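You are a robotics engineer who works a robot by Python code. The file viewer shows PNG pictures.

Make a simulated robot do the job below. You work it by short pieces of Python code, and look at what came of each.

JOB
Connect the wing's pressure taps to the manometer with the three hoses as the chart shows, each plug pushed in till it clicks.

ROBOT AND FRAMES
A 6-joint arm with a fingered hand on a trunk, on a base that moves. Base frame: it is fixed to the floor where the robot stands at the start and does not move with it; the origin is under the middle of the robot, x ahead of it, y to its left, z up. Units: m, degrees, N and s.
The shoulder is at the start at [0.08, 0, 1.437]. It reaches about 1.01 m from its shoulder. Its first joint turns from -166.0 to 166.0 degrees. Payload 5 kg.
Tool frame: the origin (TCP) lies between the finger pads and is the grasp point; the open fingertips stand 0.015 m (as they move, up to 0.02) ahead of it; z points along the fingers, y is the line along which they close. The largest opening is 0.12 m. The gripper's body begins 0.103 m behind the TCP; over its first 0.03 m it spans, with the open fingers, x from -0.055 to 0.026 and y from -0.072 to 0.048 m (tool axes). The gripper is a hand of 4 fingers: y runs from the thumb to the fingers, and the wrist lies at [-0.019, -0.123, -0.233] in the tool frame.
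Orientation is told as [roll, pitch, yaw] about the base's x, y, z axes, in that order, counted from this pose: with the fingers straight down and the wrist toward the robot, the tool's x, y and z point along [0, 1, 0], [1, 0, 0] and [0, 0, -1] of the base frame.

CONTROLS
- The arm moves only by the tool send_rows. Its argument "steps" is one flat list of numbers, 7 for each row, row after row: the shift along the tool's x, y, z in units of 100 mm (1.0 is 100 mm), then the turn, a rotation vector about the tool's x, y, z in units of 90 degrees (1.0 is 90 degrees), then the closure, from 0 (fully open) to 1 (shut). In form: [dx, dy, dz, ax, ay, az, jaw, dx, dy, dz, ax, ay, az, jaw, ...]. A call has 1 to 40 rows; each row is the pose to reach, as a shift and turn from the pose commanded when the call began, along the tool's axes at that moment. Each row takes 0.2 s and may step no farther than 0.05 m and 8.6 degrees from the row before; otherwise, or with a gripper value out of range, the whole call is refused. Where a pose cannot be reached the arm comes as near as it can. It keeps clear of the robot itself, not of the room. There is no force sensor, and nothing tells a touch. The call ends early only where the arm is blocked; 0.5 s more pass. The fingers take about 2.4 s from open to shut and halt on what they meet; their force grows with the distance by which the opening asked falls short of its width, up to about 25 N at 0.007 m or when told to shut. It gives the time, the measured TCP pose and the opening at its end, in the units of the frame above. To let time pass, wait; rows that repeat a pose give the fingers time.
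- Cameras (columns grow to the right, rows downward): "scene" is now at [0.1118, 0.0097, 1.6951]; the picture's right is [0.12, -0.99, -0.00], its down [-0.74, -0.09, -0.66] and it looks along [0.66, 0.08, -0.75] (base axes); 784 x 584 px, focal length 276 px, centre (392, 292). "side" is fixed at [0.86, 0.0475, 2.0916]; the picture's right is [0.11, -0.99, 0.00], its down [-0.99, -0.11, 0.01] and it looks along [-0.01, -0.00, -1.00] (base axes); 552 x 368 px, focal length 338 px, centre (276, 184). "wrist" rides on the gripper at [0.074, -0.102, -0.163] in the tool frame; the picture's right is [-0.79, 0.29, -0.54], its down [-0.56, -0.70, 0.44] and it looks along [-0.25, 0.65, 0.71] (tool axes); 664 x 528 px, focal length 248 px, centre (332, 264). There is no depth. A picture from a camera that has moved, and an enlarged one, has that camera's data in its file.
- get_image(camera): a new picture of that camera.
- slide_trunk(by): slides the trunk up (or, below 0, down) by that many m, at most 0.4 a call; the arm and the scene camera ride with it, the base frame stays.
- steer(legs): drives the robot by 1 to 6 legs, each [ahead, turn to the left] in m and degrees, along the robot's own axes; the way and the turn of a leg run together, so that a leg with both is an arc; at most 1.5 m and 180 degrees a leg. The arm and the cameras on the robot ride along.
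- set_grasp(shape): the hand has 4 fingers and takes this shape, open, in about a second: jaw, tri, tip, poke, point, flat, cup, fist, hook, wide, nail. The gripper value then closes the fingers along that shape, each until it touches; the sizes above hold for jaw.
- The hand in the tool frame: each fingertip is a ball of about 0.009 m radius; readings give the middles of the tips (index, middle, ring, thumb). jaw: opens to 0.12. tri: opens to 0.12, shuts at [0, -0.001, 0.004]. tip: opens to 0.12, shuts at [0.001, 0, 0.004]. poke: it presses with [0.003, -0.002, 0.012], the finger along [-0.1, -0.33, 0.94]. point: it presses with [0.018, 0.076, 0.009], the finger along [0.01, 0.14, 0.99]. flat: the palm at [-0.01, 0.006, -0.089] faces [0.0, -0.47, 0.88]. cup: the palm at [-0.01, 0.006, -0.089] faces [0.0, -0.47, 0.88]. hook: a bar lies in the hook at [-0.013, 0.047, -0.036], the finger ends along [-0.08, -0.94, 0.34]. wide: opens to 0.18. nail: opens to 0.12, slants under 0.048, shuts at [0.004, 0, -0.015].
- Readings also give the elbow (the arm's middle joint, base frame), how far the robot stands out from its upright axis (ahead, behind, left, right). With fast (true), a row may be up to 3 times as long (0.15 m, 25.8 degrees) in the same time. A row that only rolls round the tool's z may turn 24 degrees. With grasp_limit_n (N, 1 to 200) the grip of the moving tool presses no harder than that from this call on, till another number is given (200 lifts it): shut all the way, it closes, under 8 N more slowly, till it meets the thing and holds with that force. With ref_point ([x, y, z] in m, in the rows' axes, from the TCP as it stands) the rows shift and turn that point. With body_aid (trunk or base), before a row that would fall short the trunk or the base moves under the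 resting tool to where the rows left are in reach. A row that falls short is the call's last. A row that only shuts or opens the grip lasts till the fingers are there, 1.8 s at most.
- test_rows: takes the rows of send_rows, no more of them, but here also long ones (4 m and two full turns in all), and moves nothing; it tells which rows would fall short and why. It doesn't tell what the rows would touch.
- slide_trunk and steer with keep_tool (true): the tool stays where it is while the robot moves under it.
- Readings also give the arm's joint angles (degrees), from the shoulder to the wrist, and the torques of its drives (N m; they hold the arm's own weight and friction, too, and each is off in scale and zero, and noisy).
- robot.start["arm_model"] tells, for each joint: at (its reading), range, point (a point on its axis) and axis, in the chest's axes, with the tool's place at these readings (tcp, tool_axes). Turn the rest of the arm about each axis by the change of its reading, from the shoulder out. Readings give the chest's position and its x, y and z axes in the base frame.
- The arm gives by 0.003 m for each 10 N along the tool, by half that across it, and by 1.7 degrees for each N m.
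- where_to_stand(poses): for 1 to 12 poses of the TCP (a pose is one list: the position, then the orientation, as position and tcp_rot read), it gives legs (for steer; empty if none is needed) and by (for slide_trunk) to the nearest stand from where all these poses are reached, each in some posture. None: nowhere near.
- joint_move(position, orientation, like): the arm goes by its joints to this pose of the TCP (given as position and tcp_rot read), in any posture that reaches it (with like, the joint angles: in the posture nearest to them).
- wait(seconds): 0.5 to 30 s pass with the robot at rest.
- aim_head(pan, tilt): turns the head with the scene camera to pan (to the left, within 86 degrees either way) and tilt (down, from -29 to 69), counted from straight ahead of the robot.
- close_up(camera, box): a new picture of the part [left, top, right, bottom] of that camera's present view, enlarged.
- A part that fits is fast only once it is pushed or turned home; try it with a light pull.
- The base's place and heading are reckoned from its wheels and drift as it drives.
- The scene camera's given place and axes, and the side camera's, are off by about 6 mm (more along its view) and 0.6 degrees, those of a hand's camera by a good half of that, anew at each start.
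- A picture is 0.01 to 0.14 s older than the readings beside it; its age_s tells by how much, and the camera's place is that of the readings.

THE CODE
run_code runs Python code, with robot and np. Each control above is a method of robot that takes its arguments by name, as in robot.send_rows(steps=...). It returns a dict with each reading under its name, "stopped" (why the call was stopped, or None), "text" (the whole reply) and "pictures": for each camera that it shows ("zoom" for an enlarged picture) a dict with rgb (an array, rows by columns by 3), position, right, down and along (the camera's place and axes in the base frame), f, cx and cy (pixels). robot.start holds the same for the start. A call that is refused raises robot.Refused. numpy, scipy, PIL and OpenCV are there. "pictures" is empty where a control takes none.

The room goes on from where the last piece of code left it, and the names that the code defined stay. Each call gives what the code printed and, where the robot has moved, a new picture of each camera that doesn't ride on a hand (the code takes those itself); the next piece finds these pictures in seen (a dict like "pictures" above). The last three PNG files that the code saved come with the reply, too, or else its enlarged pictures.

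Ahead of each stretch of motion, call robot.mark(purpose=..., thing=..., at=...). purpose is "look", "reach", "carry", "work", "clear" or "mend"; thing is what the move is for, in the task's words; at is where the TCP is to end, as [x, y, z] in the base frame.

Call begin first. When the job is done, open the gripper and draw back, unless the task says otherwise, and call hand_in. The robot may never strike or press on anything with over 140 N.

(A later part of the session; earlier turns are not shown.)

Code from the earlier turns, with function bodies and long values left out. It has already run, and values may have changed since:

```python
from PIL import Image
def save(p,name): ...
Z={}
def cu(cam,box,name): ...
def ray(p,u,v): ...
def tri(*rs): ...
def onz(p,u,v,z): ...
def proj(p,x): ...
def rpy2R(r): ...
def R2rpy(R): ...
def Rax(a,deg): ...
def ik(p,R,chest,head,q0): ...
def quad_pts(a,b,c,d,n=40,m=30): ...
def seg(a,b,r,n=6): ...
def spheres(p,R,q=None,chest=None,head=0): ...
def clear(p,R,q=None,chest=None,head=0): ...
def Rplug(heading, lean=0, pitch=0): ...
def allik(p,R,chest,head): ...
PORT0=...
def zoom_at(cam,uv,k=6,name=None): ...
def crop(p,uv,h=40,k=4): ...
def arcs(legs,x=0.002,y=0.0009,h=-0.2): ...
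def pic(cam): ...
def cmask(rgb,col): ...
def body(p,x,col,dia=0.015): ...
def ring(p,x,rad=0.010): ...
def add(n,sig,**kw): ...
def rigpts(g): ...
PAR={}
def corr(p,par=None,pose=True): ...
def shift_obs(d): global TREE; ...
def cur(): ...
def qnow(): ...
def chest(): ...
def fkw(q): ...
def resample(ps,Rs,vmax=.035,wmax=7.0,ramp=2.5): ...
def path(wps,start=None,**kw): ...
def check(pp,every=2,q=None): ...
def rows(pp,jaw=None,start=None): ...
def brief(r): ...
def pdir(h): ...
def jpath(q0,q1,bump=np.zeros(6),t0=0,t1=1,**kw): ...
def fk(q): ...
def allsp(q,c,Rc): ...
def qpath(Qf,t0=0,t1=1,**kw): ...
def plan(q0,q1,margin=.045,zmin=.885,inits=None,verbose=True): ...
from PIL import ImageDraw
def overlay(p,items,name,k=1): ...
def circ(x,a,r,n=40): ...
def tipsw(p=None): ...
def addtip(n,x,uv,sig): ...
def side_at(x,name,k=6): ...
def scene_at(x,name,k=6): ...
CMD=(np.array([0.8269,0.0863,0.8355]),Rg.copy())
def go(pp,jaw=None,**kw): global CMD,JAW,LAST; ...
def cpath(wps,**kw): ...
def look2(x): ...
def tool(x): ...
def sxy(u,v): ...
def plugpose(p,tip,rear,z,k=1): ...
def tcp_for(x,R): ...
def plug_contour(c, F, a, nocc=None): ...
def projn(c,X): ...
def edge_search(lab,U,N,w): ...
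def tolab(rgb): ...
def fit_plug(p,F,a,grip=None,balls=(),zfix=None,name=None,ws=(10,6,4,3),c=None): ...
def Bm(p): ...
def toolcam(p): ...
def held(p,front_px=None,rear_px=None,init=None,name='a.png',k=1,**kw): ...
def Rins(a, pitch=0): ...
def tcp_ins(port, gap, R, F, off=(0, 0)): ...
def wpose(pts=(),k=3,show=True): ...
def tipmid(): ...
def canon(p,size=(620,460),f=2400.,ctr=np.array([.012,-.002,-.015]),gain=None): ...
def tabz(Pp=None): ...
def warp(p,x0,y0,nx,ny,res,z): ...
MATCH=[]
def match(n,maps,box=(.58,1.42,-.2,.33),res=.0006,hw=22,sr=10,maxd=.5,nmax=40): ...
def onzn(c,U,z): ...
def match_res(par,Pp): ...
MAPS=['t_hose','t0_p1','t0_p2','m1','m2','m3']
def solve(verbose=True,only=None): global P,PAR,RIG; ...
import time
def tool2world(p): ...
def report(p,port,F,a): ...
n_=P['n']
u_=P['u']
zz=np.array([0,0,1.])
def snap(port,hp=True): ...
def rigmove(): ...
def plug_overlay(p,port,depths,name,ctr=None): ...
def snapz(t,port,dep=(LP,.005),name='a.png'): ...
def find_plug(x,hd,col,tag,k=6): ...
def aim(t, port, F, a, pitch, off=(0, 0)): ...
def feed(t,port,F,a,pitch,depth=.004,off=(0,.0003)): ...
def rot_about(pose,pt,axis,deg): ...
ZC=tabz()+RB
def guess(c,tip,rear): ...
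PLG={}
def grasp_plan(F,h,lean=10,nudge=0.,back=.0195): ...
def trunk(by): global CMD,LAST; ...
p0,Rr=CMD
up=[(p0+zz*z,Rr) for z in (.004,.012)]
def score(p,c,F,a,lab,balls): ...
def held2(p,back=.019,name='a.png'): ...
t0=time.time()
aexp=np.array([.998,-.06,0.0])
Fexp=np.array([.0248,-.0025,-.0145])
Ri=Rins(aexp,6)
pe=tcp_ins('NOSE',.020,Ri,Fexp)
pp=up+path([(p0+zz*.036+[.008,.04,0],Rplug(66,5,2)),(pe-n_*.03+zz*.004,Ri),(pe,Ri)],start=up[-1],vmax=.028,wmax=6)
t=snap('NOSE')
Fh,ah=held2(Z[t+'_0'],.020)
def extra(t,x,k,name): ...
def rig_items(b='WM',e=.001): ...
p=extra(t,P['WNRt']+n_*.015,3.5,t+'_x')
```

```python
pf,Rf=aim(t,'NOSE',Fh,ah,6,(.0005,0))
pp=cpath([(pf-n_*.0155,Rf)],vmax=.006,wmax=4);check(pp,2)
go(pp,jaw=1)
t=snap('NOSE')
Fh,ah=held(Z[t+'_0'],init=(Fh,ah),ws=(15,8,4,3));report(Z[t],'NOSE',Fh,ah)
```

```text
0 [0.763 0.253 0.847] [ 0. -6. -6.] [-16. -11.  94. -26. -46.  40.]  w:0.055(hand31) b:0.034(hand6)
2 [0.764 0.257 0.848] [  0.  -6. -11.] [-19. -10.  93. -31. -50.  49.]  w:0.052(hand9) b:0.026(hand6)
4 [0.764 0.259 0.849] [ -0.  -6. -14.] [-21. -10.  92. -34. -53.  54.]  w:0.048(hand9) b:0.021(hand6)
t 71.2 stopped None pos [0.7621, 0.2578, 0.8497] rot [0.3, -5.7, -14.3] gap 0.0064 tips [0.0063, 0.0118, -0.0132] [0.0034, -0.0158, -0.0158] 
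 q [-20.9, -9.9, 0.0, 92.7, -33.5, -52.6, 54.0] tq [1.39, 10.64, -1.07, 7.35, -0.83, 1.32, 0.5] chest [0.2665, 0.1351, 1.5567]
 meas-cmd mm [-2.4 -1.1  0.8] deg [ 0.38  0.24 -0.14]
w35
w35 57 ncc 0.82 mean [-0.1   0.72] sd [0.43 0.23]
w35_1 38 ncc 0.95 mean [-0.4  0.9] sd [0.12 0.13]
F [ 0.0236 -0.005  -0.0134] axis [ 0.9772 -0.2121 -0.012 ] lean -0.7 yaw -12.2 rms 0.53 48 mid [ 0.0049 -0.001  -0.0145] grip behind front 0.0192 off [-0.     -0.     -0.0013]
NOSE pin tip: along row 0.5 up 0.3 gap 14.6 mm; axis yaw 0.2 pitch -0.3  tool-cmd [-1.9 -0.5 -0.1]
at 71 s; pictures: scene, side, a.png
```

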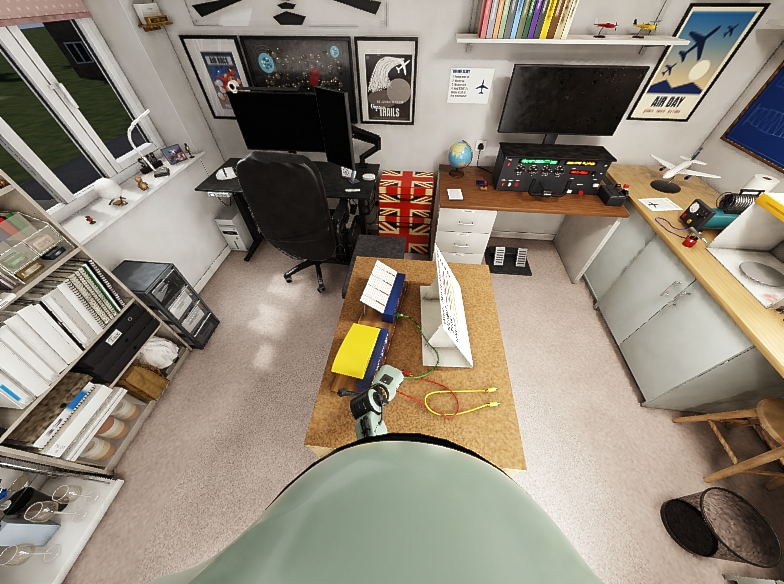

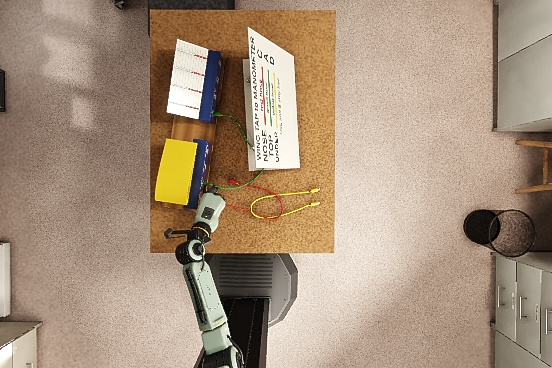

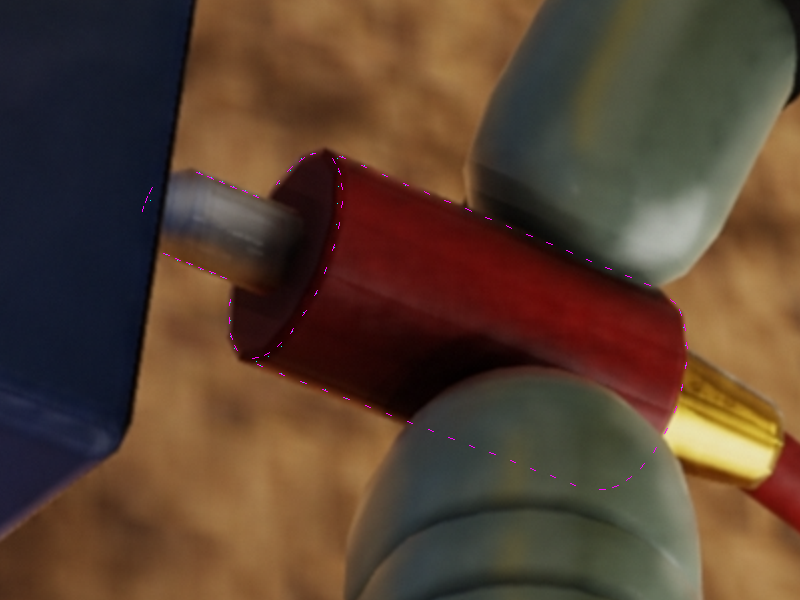

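```python
p0,Rr=CMD;cor=u_*.0004-zz*.0005
robot.mark(purpose='work',thing='red hose plug into NOSE',at=[float(x) for x in p0+cor+n_*.028])
go([(p0+cor+n_*d,Rr) for d in [.005,.011,.015,.0175]],jaw=1)
tp=t;t=snap('NOSE');report(Z[t],'NOSE',Fh,ah)
Image.fromarray(np.hstack([canon(Z[tp+'_0']),canon(Z[t+'_0'])])).save('a.png');snapz(t,'NOSE',(.002,.005),name='b.png')
```

```text
t 72.2 stopped None pos [0.7651, 0.2745, 0.8481] rot [0.2, -5.7, -14.3] gap 0.0063 tips [0.0062, 0.0114, -0.0138] [0.0034, -0.0158, -0.0158] 
 q [-23.4, -8.6, 0.0, 91.2, -34.8, -54.0, 56.6] tq [-0.65, 11.82, -0.72, 7.78, -0.41, 2.05, 0.74] chest [0.2666, 0.135, 1.5578]
 meas-cmd mm [-0.4 -1.9 -0.3] deg [ 0.28  0.26 -0.15]
w36
w36 40 ncc 0.83 mean [-0.38  0.45] sd [0.37 0.27]
w36_1 24 ncc 0.94 mean [-0.95  0.69] sd [0.12 0.18]
NOSE pin tip: along row 1.8 up -1.1 gap -1.1 mm; axis yaw 0.2 pitch -0.4  tool-cmd [-1.2 -2.4 -0.9]
at 72 s; pictures: scene, side, a.png, b.png
```

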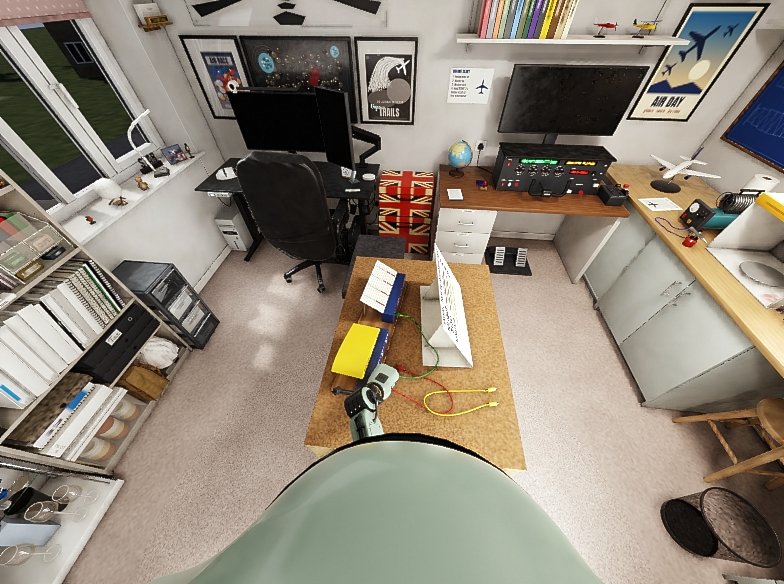

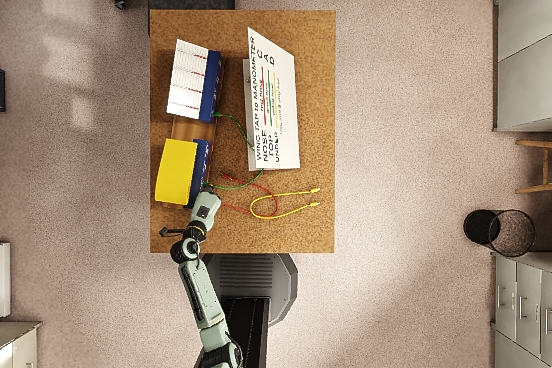

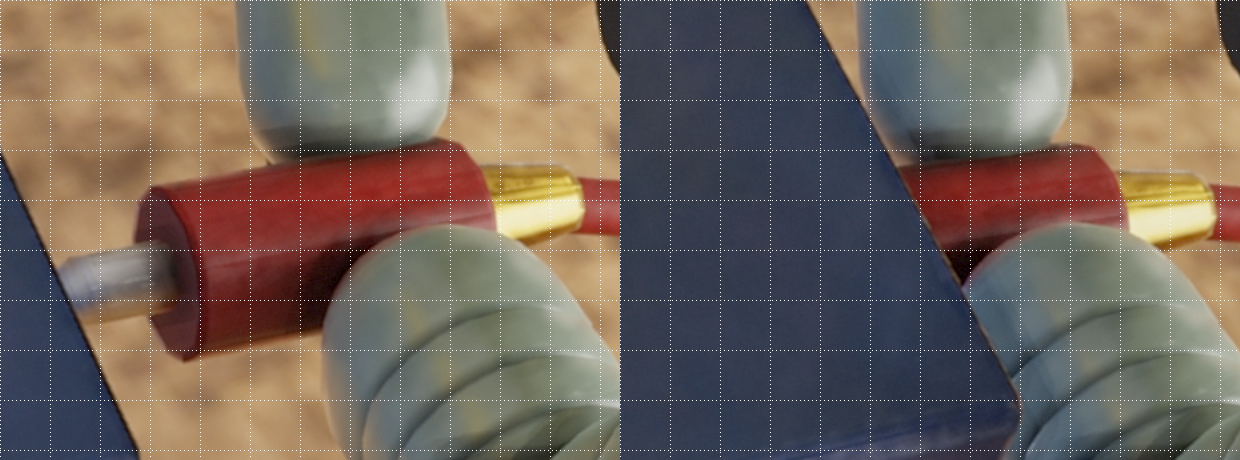

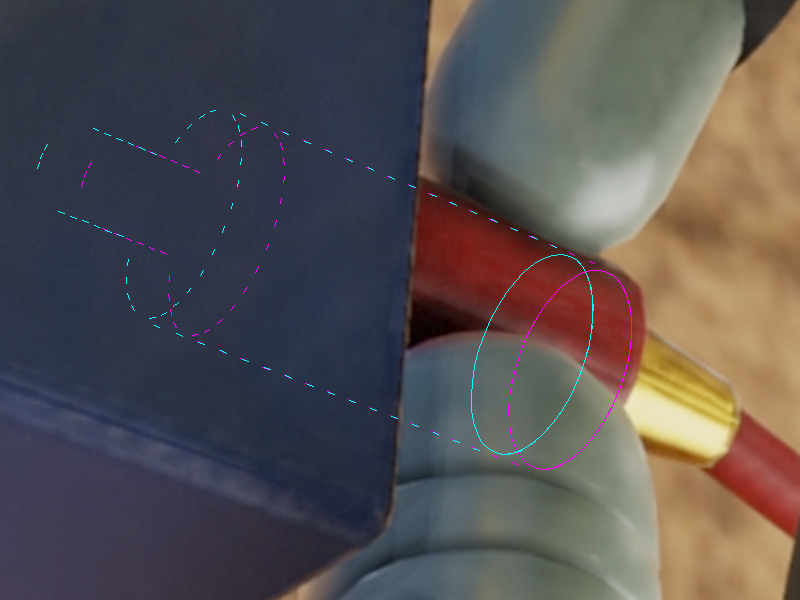

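```python
p0,Rr=CMD;cor=-u_*.0008+zz*.0002
go([(p0+cor+n_*d,Rr) for d in [.001,.005,.009,.013,.0155]],jaw=1,grasp_limit_n=25)
tp=t;t=snap('NOSE');report(Z[t],'NOSE',Fh,ah);rigmove()
Image.fromarray(np.hstack([canon(Z[tp+'_0']),canon(Z[t+'_0'])])).save('a.png');snapz(t,'NOSE',name='b.png')
```

```text
t 73.6 stopped None pos [0.7649, 0.2878, 0.8479] rot [0.3, -5.7, -14.3] gap 0.0041 tips [0.0052, 0.0113, -0.0134] [-0.0016, -0.0131, -0.0171] 
 q [-25.7, -7.8, 0.0, 90.5, -35.6, -55.2, 58.7] tq [-3.25, 14.83, -1.15, 7.35, 0.46, 3.38, 0.83] chest [0.2648, 0.1355, 1.556]
 meas-cmd mm [-0.4 -4.1 -0.7] deg [ 0.38  0.24 -0.14]
w37
w37 19 ncc 0.88 mean [0.21 1.04] sd [0.14 0.2 ]
w37_1 3 ncc 0.9 mean [0.64 0.84] sd [0.09 0.03]
NOSE pin tip: along row -0.1 up -0.6 gap -15.3 mm; axis yaw 0.2 pitch -0.2  tool-cmd [-2.3 -3.6 -0.8]
rig shift px (0.72 mm each) ((-0.03206017873215217, -0.04848710148172586), 0.9492604097172066)
at 74 s; pictures: scene, side, a.png, b.png
```

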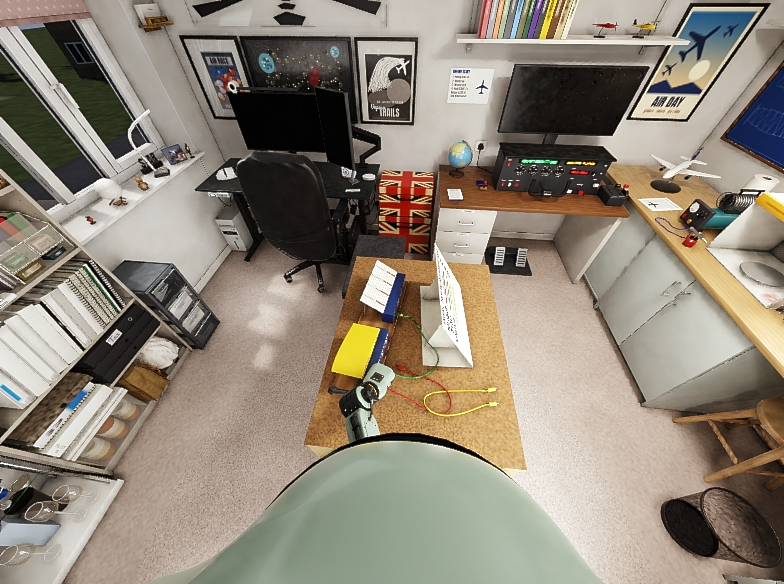

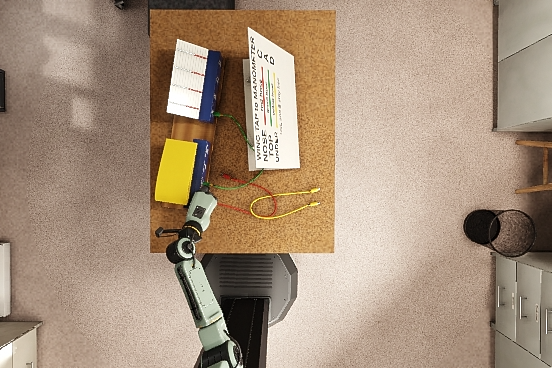

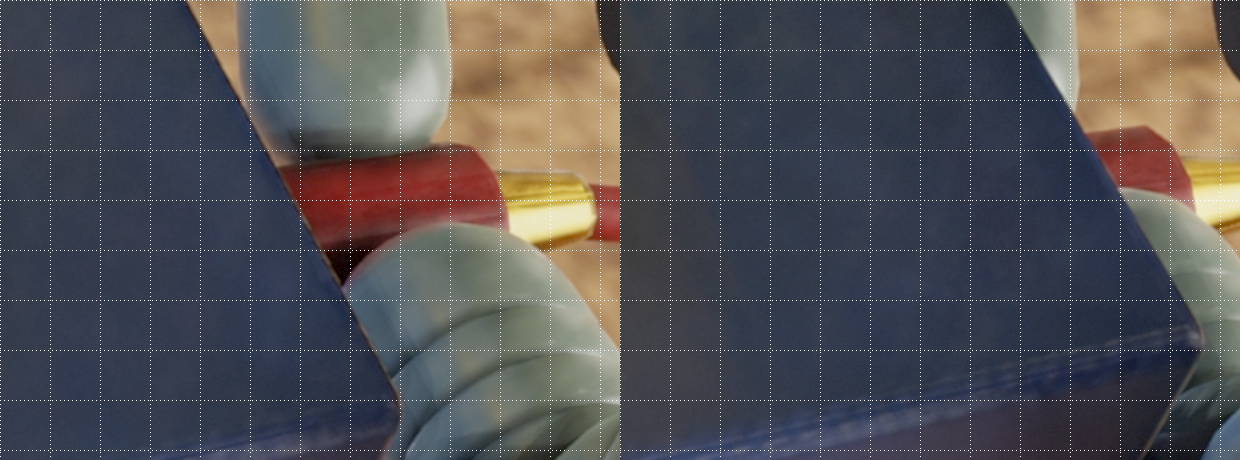

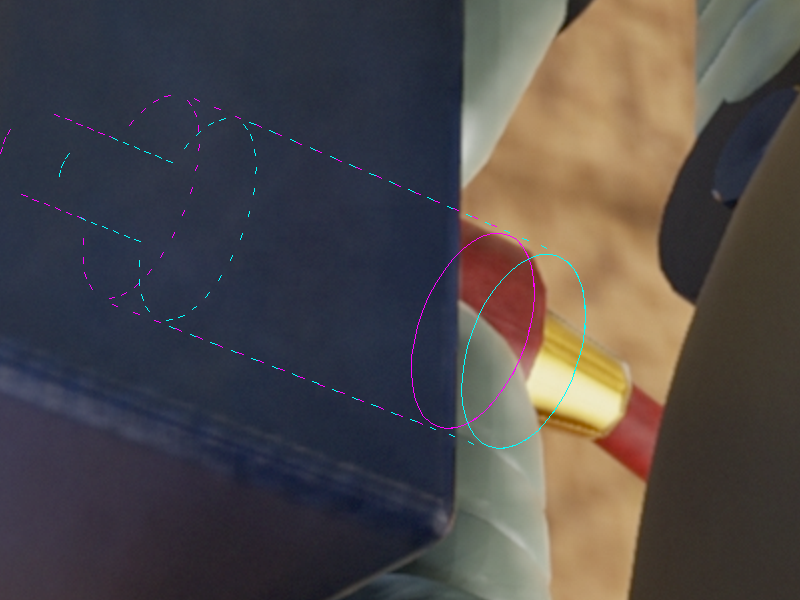

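```python
p0,Rr=CMD
robot.mark(purpose='work',thing='red hose plug in NOSE, press and light pull',at=[float(x) for x in p0-n_*.008])
go([(p0+n_*.002,Rr)],jaw=1)
tp=t;t=snap('NOSE');snapz(t,'NOSE',name='a.png')
go([(p0-n_*d,Rr) for d in [.003,.0085]],jaw=1,grasp_limit_n=12)
t=snap('NOSE');snapz(t,'NOSE',name='b.png')
pz=zoom_at('side',(270,195),3.5,'ov');pz['ep']=1;pz['pose']='t';Image.fromarray(pz['rgb']).resize((1104,736),Image.BICUBIC).save('c.png')
```

```text
t 74.0 stopped None pos [0.7639, 0.2902, 0.847] rot [0.3, -5.6, -14.3] gap 0.004 tips [0.0052, 0.0113, -0.0134] [-0.0016, -0.0131, -0.0171] 
 q [-25.9, -7.6, 0.0, 90.4, -35.7, -55.5, 58.9] tq [-3.81, 15.4, -0.79, 8.73, 0.85, 4.12, 0.94] chest [0.2647, 0.1351, 1.556]
 meas-cmd mm [-1.5 -3.7 -1.6] deg [ 0.4   0.34 -0.14]
w38
w38 20 ncc 0.88 mean [ 0.1  -1.93] sd [0.16 0.62]
w38_1 3 ncc 0.83 mean [ 1.42 -0.89] sd [0.1  0.15]
t 74.8 stopped None pos [0.7633, 0.2872, 0.8478] rot [0.3, -5.7, -14.0] gap 0.0051 tips [0.0054, 0.011, -0.0139] [0.0012, -0.0153, -0.0168] 
 q [-25.0, -8.1, 0.0, 91.0, -35.2, -54.8, 57.9] tq [5.27, 11.0, -0.9, 6.73, -2.15, 0.02, 0.44] chest [0.2665, 0.1376, 1.5555]
 meas-cmd mm [-1.7  3.8 -0.8] deg [0.38 0.24 0.16]
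w39
w39 24 ncc 0.86 mean [-0.19 -0.05] sd [0.27 0.21]
w39_1 7 ncc 0.93 mean [-0.6  -0.14] sd [0.09 0.07]
at 75 s; pictures: scene, side, a.png, b.png, c.png
```

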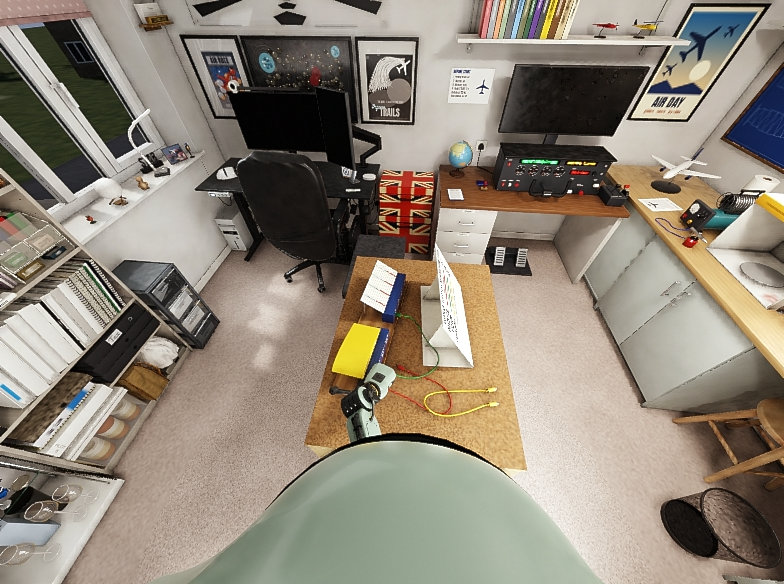

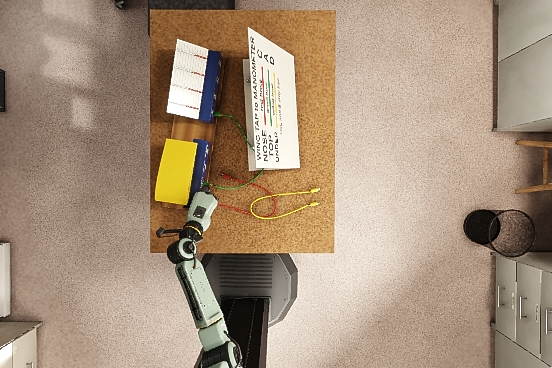

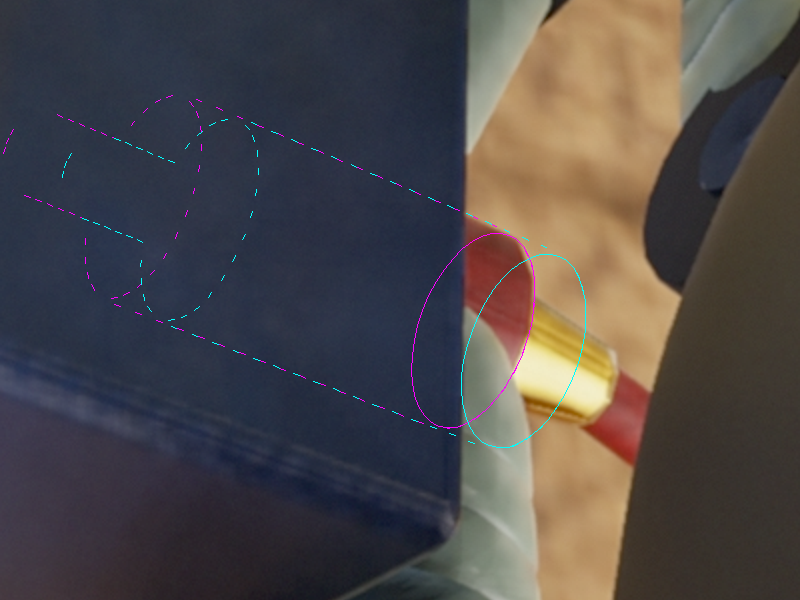

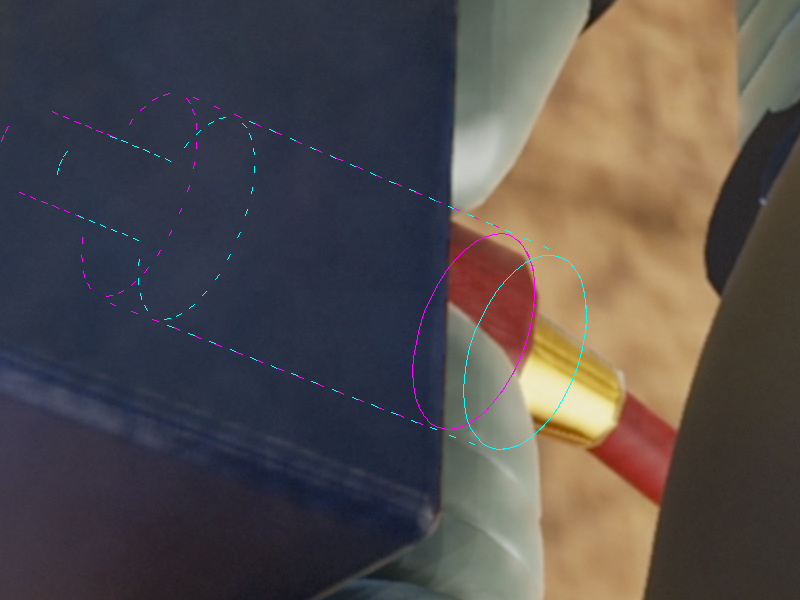

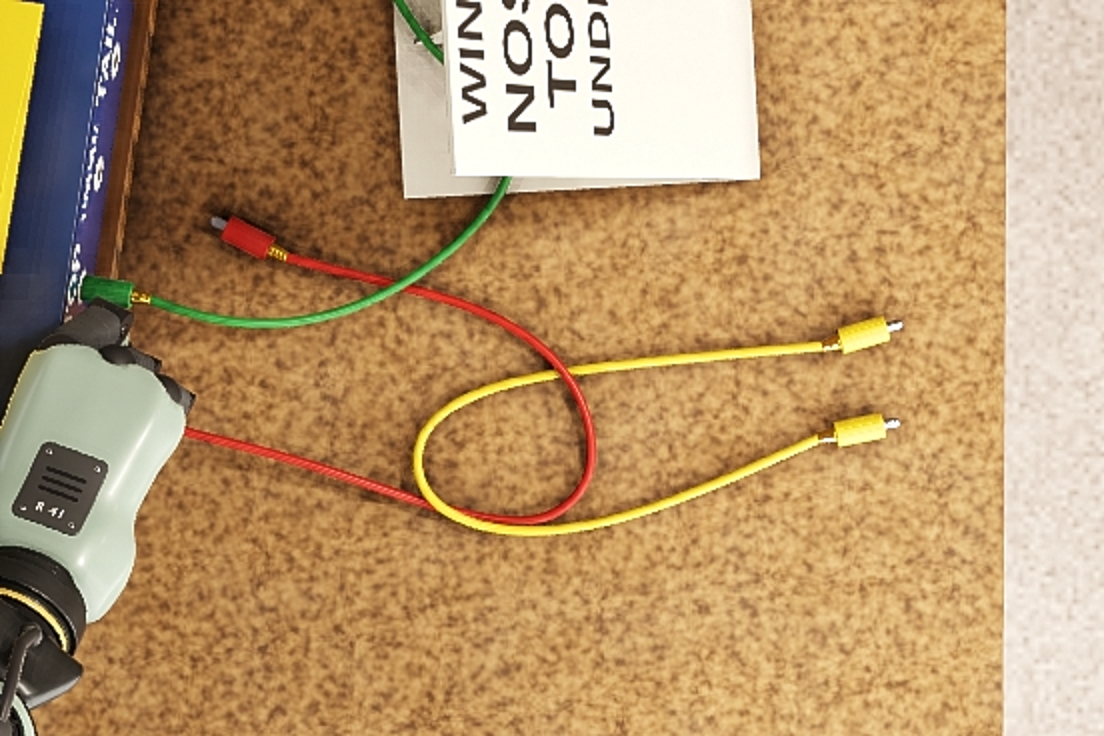

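```python
c=corr(pz)
for k,a,b in [('r1',(224,227),(270,248)),('y1',(888,329),(841,340)),('y2',(884,426),(836,434))]:
    x,h=guess(c,np.array(a)/2,np.array(b)/2);PLG[k]=find_plug(x,h,k[0],k+'now')
Image.fromarray(np.hstack([np.array(Image.open(k+'now.png').resize((440,330))) for k in ('r1','y1','y2')])).save('a.png')
c0,h0=chest()
for lean in (0,8):
  Rg,hov,dn=grasp_plan(*PLG['y1'],lean=lean,nudge=.003,back=.018)
  for zc in (1.47,1.43,1.39):
    ch=np.r_[c0[:2],zc]
    for s in allik(dn[-1],Rg,ch,h0): print(lean,zc,s.round(0),clear(dn[-1],Rg,s,ch,h0)['chart'])
```

```text
r1now front [0.862  0.2369 0.8283] heading 69.5 rms 0.19
y1now front [ 0.847  -0.1218  0.8283] heading -68.4 rms 0.46
y2now front [ 0.7948 -0.1259  0.8283] heading -73.4 rms 0.36
0 1.43 [  22.   45.   29.  -22. -104.  142.] (0.024, 'wrist')
0 1.43 [ 22.  46.  29. 158. 104. -38.] (0.024, 'wrist')
0 1.39 [  22.   42.   44.  -24. -114.  138.] (0.024, 'wrist')
0 1.39 [ 22.  42.  44. 156. 114. -42.] (0.024, 'wrist')
8 1.47 [ 20.  50.  12. -26. -90. 154.] (-0.005, 'wrist')
8 1.47 [ 20.  50.  12. 154.  90. -26.] (-0.005, 'wrist')
8 1.43 [  20.   40.   39.  -27. -105.  146.] (-0.005, 'wrist')
8 1.43 [ 20.  40.  39. 153. 105. -34.] (-0.005, 'wrist')
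8 1.39 [  20.   38.   50.  -29. -113.  141.] (-0.004, 'wrist')
8 1.39 [ 20.  38.  50. 151. 113. -39.] (-0.004, 'wrist')
at 75 s; pictures: y1now.png, y2now.png, a.png
```

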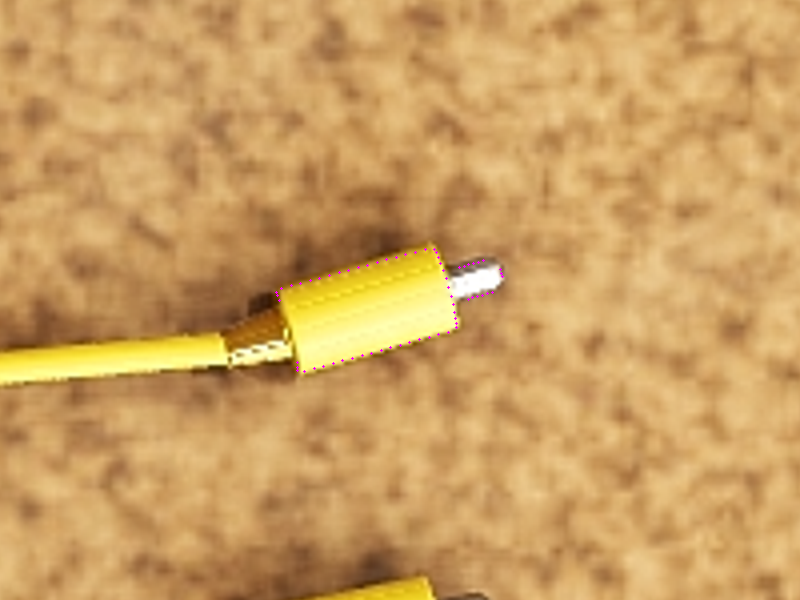

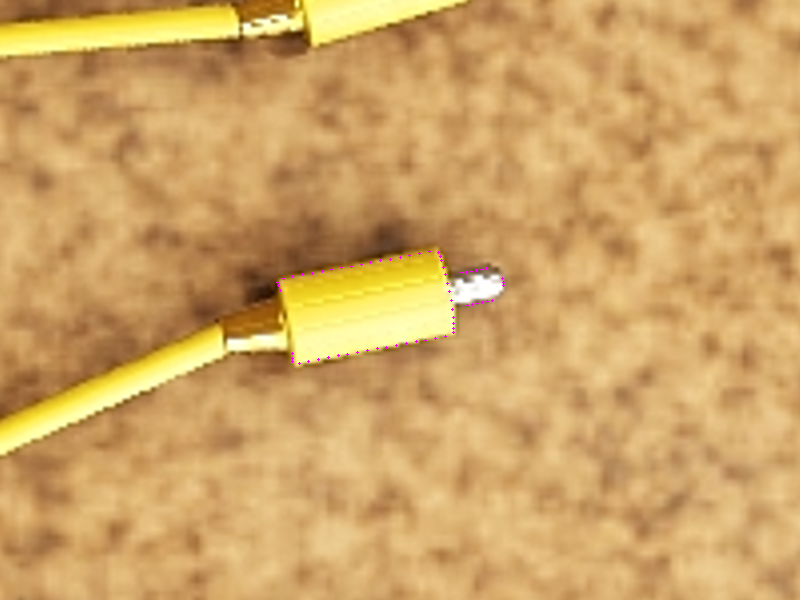

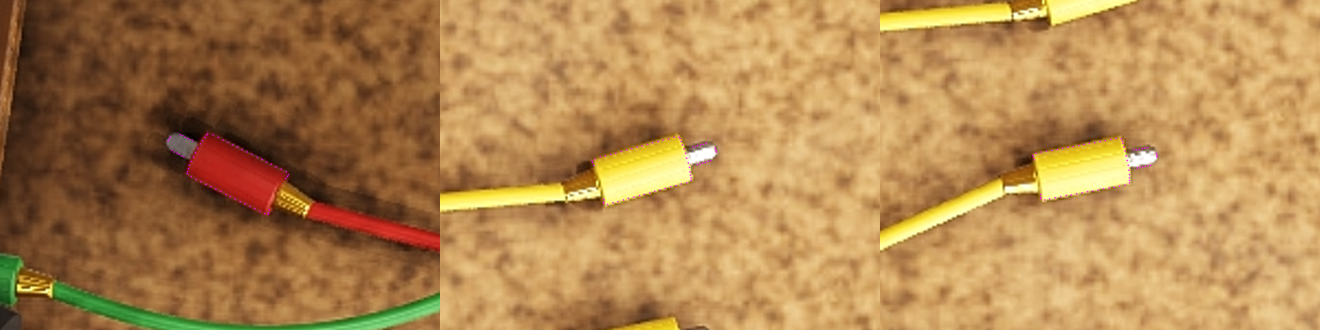

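```python
def grasp_plan(F,h,lean=10,nudge=0.,back=.0185,half=.0232):
    R=Rplug(h,lean);g=np.array([*(F-back*pdir(h))[:2],0]);th=pdir(h+90);s=np.sign(nudge);o=half-.0164
    if nudge:
        a=g+th*s*o;b=g+th*(s*o+nudge)
        return R,[tcp_for(a+zz*.862,R),tcp_for(a+zz*.842,R)],[tcp_for(a*(1-w)+b*w+zz*z,R) for w,z in ((.45,.838),(.85,.8325),(1,.828))]
    return R,[tcp_for(g+zz*.862,R),tcp_for(g+zz*.840,R)],[tcp_for(g+zz*.832,R),tcp_for(g+zz*.828,R)]
Rg,hov,dn=grasp_plan(*PLG['y1'],lean=2,nudge=.003,back=.018,half=.020)
DT=-.115
p0,Rr=CMD
rel=[(p0+n_*.003,Rr)]
out=[(p0+zz*.008+n_*.001,Rr),(p0+zz*.022-n_*.006,Rr)]
c0,h0=chest()
qa,e=ik(p0+zz*.045-n_*.025,Rr,c0,h0,qnow());phi=hov[1]+zz*(.004-DT)
qb,e=ik(phi,Rg,c0,h0,np.array([22,44,33,-22,-106,140.]));print(qb,e)
Qf=plan(qa,qb,margin=.05,zmin=.885,inits=[np.zeros(12),[5,-8,8,0,0,10,0,0,0,0,0,0]])
F_=[fkw(Qf(t_)) for t_ in np.linspace(0,1,100)]
pp=resample([p0]+[o[0] for o in out]+[f[0] for f in F_],[Rr]*3+[f[1] for f in F_],vmax=.04,wmax=7.8);q=check(pp)
for d in (0,.04,.08,.115): print(d,clear(phi-zz*d,Rg,q,c0-zz*d,h0)['chart'])
print(robot.test_rows(steps=rows(pp,.8,CMD))['text'])
```

```text
[  21.5587   41.2724   38.5438  -24.2873 -108.0654  141.0888] 3.8233896450566666e-08
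8.0 [  6. -19.  34.  -5.  -3. -21.   9.  -1.  11.   7.  -7.  -0.]
7.76 [ 12. -11.  28.  11. -12.   4.  -2.   2.   2.  -1.  -7.   1.]
0 [0.765 0.284 0.856] [ -0.  -6. -14.] [-25.  -8.  93. -35. -56.  57.]  w:0.027(hand8) b:0.006(hand4)
2 [0.765 0.251 0.896] [  1.  -5. -17.] [-19. -11. 102. -30. -60.  50.]  w:0.058(hand6) b:0.038(hand1)
4 [0.772 0.217 0.905] [  7.  -1. -31.] [-13. -10. 104. -27. -64.  57.]  b:0.067(hand3)
6 [0.777 0.183 0.914] [ 12.   4. -45.] [ -7.  -9. 105. -24. -70.  64.] 
8 [0.783 0.15  0.921] [ 14.   9. -59.] [ -1.  -7. 106. -21. -76.  72.] 
10 [0.788 0.118 0.926] [ 15.  15. -73.] [  4.  -4. 105. -19. -82.  81.] 
12 [0.795 0.084 0.929] [ 13.  19. -88.] [  8.  -1. 102. -17. -89.  90.]  c:0.063(hand44)
14 [0.804 0.05  0.93 ] [  10.   22. -104.] [ 13.   5.  97. -16. -96.  99.]  c:0.05(hand44)
16 [0.814 0.014 0.93 ] [   5.   21. -120.] [  16.   11.   90.  -16. -102.  109.]  c:0.061(hand6)
18 [ 0.826 -0.025  0.931] [   1.   17. -136.] [  19.   19.   78.  -18. -107.  119.]  c:0.05(hand3)
20 [ 0.838 -0.065  0.935] [  -0.   10. -150.] [  21.   29.   61.  -20. -110.  130.]  c:0.066(hand3)
22 [ 0.843 -0.096  0.943] [   2.    1. -158.] [  22.   40.   42.  -24. -109.  140.] 
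23 [ 0.842 -0.101  0.945] [   2.    0. -158.] [  22.   41.   39.  -24. -108.  141.] 
0 (0.085, 'wrist')
0.04 (0.064, 'wrist')
0.08 (0.04, 'wrist')
0.115 (0.027, 'wrist')
every row is in reach
fingertips at the last pose, as now bent (base frame): [[0.835, -0.109, 0.958], [0.84, -0.087, 1.013], [0.832, -0.066, 1.021], [0.856, -0.096, 0.961]]
at 75 s; pictures: scene, side
```

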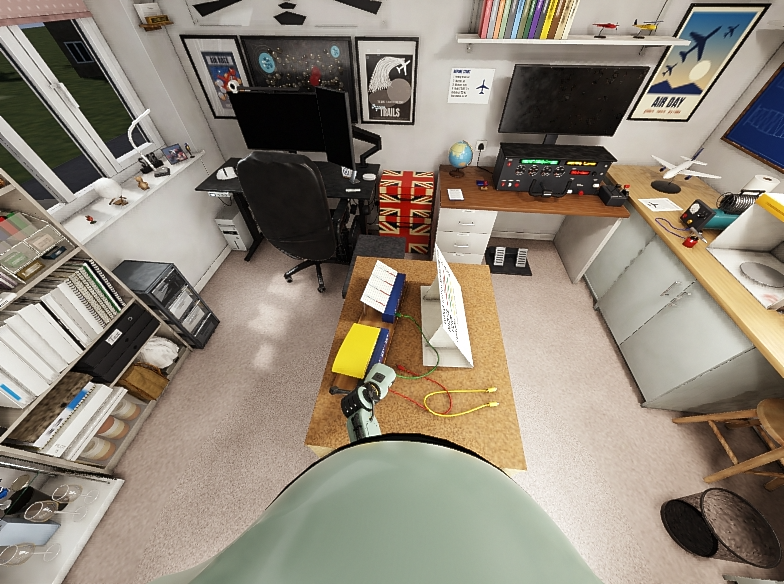

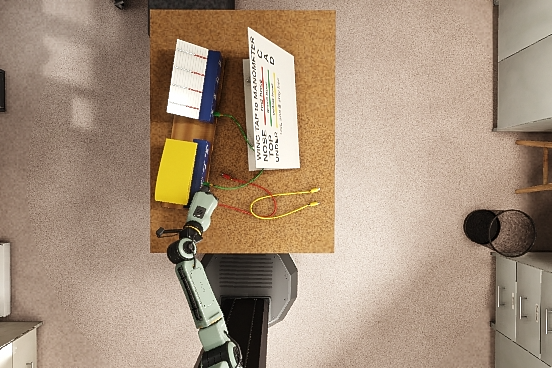

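```python
robot.mark(purpose='clear',thing='red hose plug in NOSE',at=[float(x) for x in p0+zz*.045-n_*.025])
go(rel,jaw=.78)
robot.mark(purpose='reach',thing='yellow hose plug',at=[float(x) for x in dn[-1]])
go(pp,jaw=[.78]*5+[.83]*(len(pp)-5))
trunk(DT)
t=wpose([tipmid()-zz*.012],4,show=False);match(t,MAPS+['y1now']);solve(only=['pose_'+t])
F,h=PLG['y1'];print(fit_plug(Z[t+'_0'],F,pdir(h),zfix=ZC,name='a.png',balls=[(tipsw()[3],.013),(tipsw()[0],.011)]),F,pdir(h));print(tool2world(Z[t])[0]-CMD[0]);save(Z[t],'b.png')
save(zoom_at('side',(250,190),3),'c.png')
```

```text
t 75.6 stopped None pos [0.7622, 0.2851, 0.8469] rot [0.2, -5.9, -14.1] gap 0.0072 tips [0.0065, 0.0119, -0.0141] [0.001, -0.0166, -0.0172] 
 q [-25.3, -8.0, 0.0, 90.8, -35.5, -55.0, 58.4] tq [1.28, 10.81, -0.93, 6.48, -0.79, 0.9, 0.65] chest [0.2667, 0.1361, 1.5568]
 meas-cmd mm [-2.9 -1.3 -1.7] deg [0.23 0.07 0.05]
t 81.1 stopped None pos [0.8409, -0.1022, 0.9441] rot [1.9, 0.1, -158.1] gap 0.0198 tips [0.004, 0.019, -0.014] [0.0025, -0.0202, -0.0167] 
 q [21.4, 40.5, 0.0, 39.6, -24.2, -108.3, 140.8] tq [2.64, 29.14, -0.95, 4.86, -0.78, -1.42, 0.62] chest [0.2666, 0.1362, 1.5568]
 meas-cmd mm [-1.6 -1.7 -0.8] deg [ 0.13 -0.06  0.3 ]
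t 83.0 stopped None pos [0.8413, -0.1014, 0.8294] rot [1.8, 0.1, -158.3] gap 0.0198 tips [0.004, 0.019, -0.014] [0.0025, -0.0202, -0.0167] 
 q [21.4, 40.7, 0.0, 39.0, -24.2, -108.0, 141.0] tq [1.5, 28.79, -0.97, 4.79, -0.74, -1.41, 0.61] chest [0.2667, 0.1345, 1.4437]
 meas-cmd [-1.2 -0.9 -0.5]
w40
w40 67 ncc 0.94 mean [-0.52  0.59] sd [0.08 0.06]
(array([ 0.8472, -0.1218,  0.8283]), array([ 0.3969, -0.9179, -0.0012]), np.float64(0.845538324382659), np.int64(65)) [ 0.847  -0.1218  0.8283] [ 0.3681 -0.9298  0.    ]
[-0.0018  0.0004 -0.0009]
at 83 s; pictures: scene, side, a.png, b.png, c.png
```

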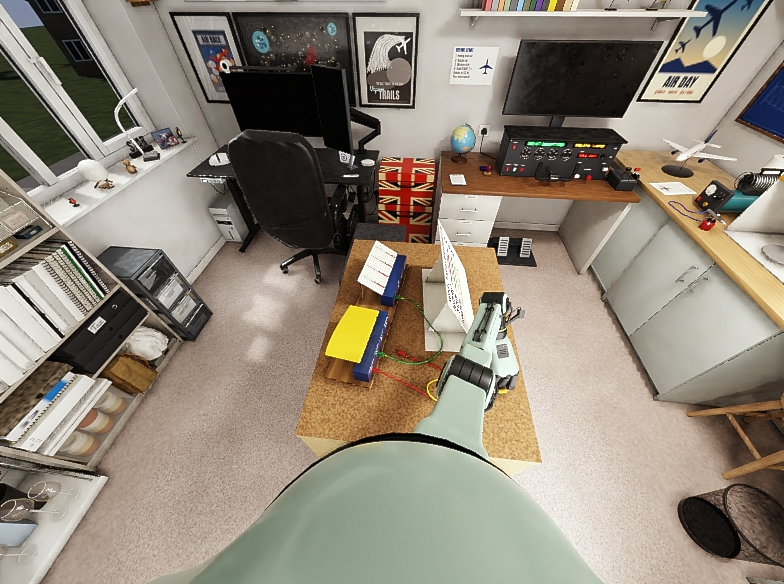

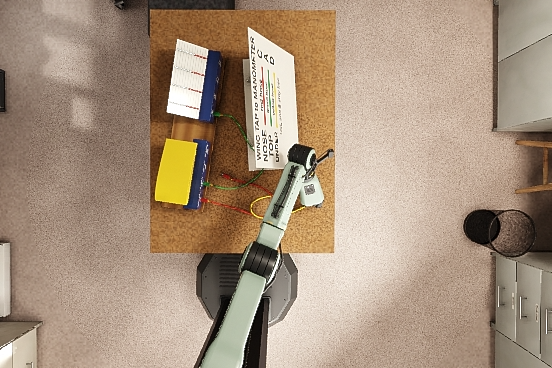

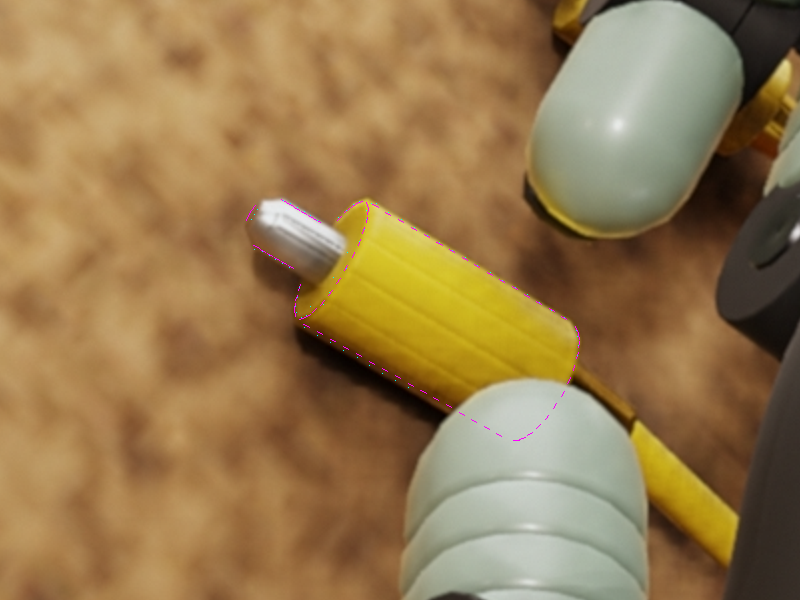

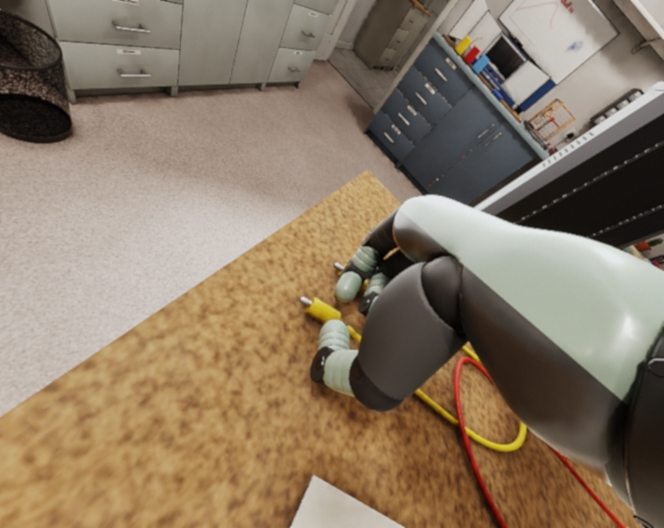

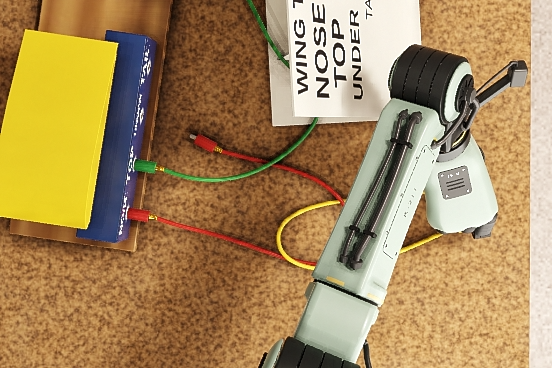

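```python
off=np.array([.0016,0,.0004])
pp=[(hov[1]+off,Rg)]+[(x+off,Rg) for x in dn]
go(pp,jaw=.83)
p0,Rr=CMD
go([(p0,Rr)],jaw=1,grasp_limit_n=6)
t=wpose([tipmid()],6,show=False);Fh,ah=held2(Z[t+'_0'],.018)
def port_view(ports,name,k=4):
    x=np.mean([P[q] for q in ports],0)-n_*.02;p=side_at(x,'pv');c=corr(p);im=Image.fromarray(p['rgb']).resize((552*k,368*k),Image.BICUBIC);d=ImageDraw.Draw(im)
    for q in ports:
        X,U,N,K=plug_contour(c,P[q],n_)
        for u,kk in zip(U*k,K):
            if kk in('body','rear'): d.ellipse([u[0]-1,u[1]-1,u[0]+1,u[1]+1],fill='cyan')
    U=np.array([proj(c,P[q]-n_*.02) for q in ports])*k;im.crop((int(U[:,0].min()-260),int(U[:,1].min()-160),int(U[:,0].max()+260),int(U[:,1].max()+160))).save(name)
port_view(['NOSE','TOP'],'b.png');port_view(['A'],'c.png')
```

```text
t 84.1 stopped None pos [0.8442, -0.0993, 0.8142] rot [2.0, 0.0, -158.2] gap 0.0209 tips [0.0034, 0.018, -0.0147] [0.0025, -0.0202, -0.0167] 
 q [21.2, 44.1, 0.0, 29.5, -23.5, -102.6, 143.9] tq [1.15, 26.23, -0.71, 3.61, -0.28, -0.67, 0.36] chest [0.2664, 0.1367, 1.444]
 meas-cmd mm [-2.6  0.1  1.9] deg [0.  0.  0.2]
t 84.8 stopped None pos [0.8441, -0.0997, 0.8146] rot [2.0, 0.0, -158.3] gap 0.0121 tips [0.0054, 0.0141, -0.0147] [0.0033, -0.0163, -0.016] 
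 q [21.2, 44.0, 0.0, 29.8, -23.5, -102.8, 143.8] tq [0.51, 26.03, -0.78, 4.37, 0.01, 0.21, 0.26] chest [0.2666, 0.1365, 1.4439]
 meas-cmd mm [-2.7 -0.3  2.3] deg [0.  0.  0.1]
w41
scores [np.float64(2.8), np.float64(2.8), np.float64(2.8), np.float64(2.8), np.float64(2.8), np.float64(2.79), np.float64(2.67), np.float64(2.54)]
F [ 0.0237 -0.0012 -0.0152] axis [ 0.9981 -0.0582  0.0191] lean 1.1 yaw -3.3 rms 0.77 54 mid [ 0.0043 -0.0001 -0.0153] grip behind front 0.0193 off [-0.      0.      0.0002]
at 85 s; pictures: scene, side, a.png, b.png, c.png
```

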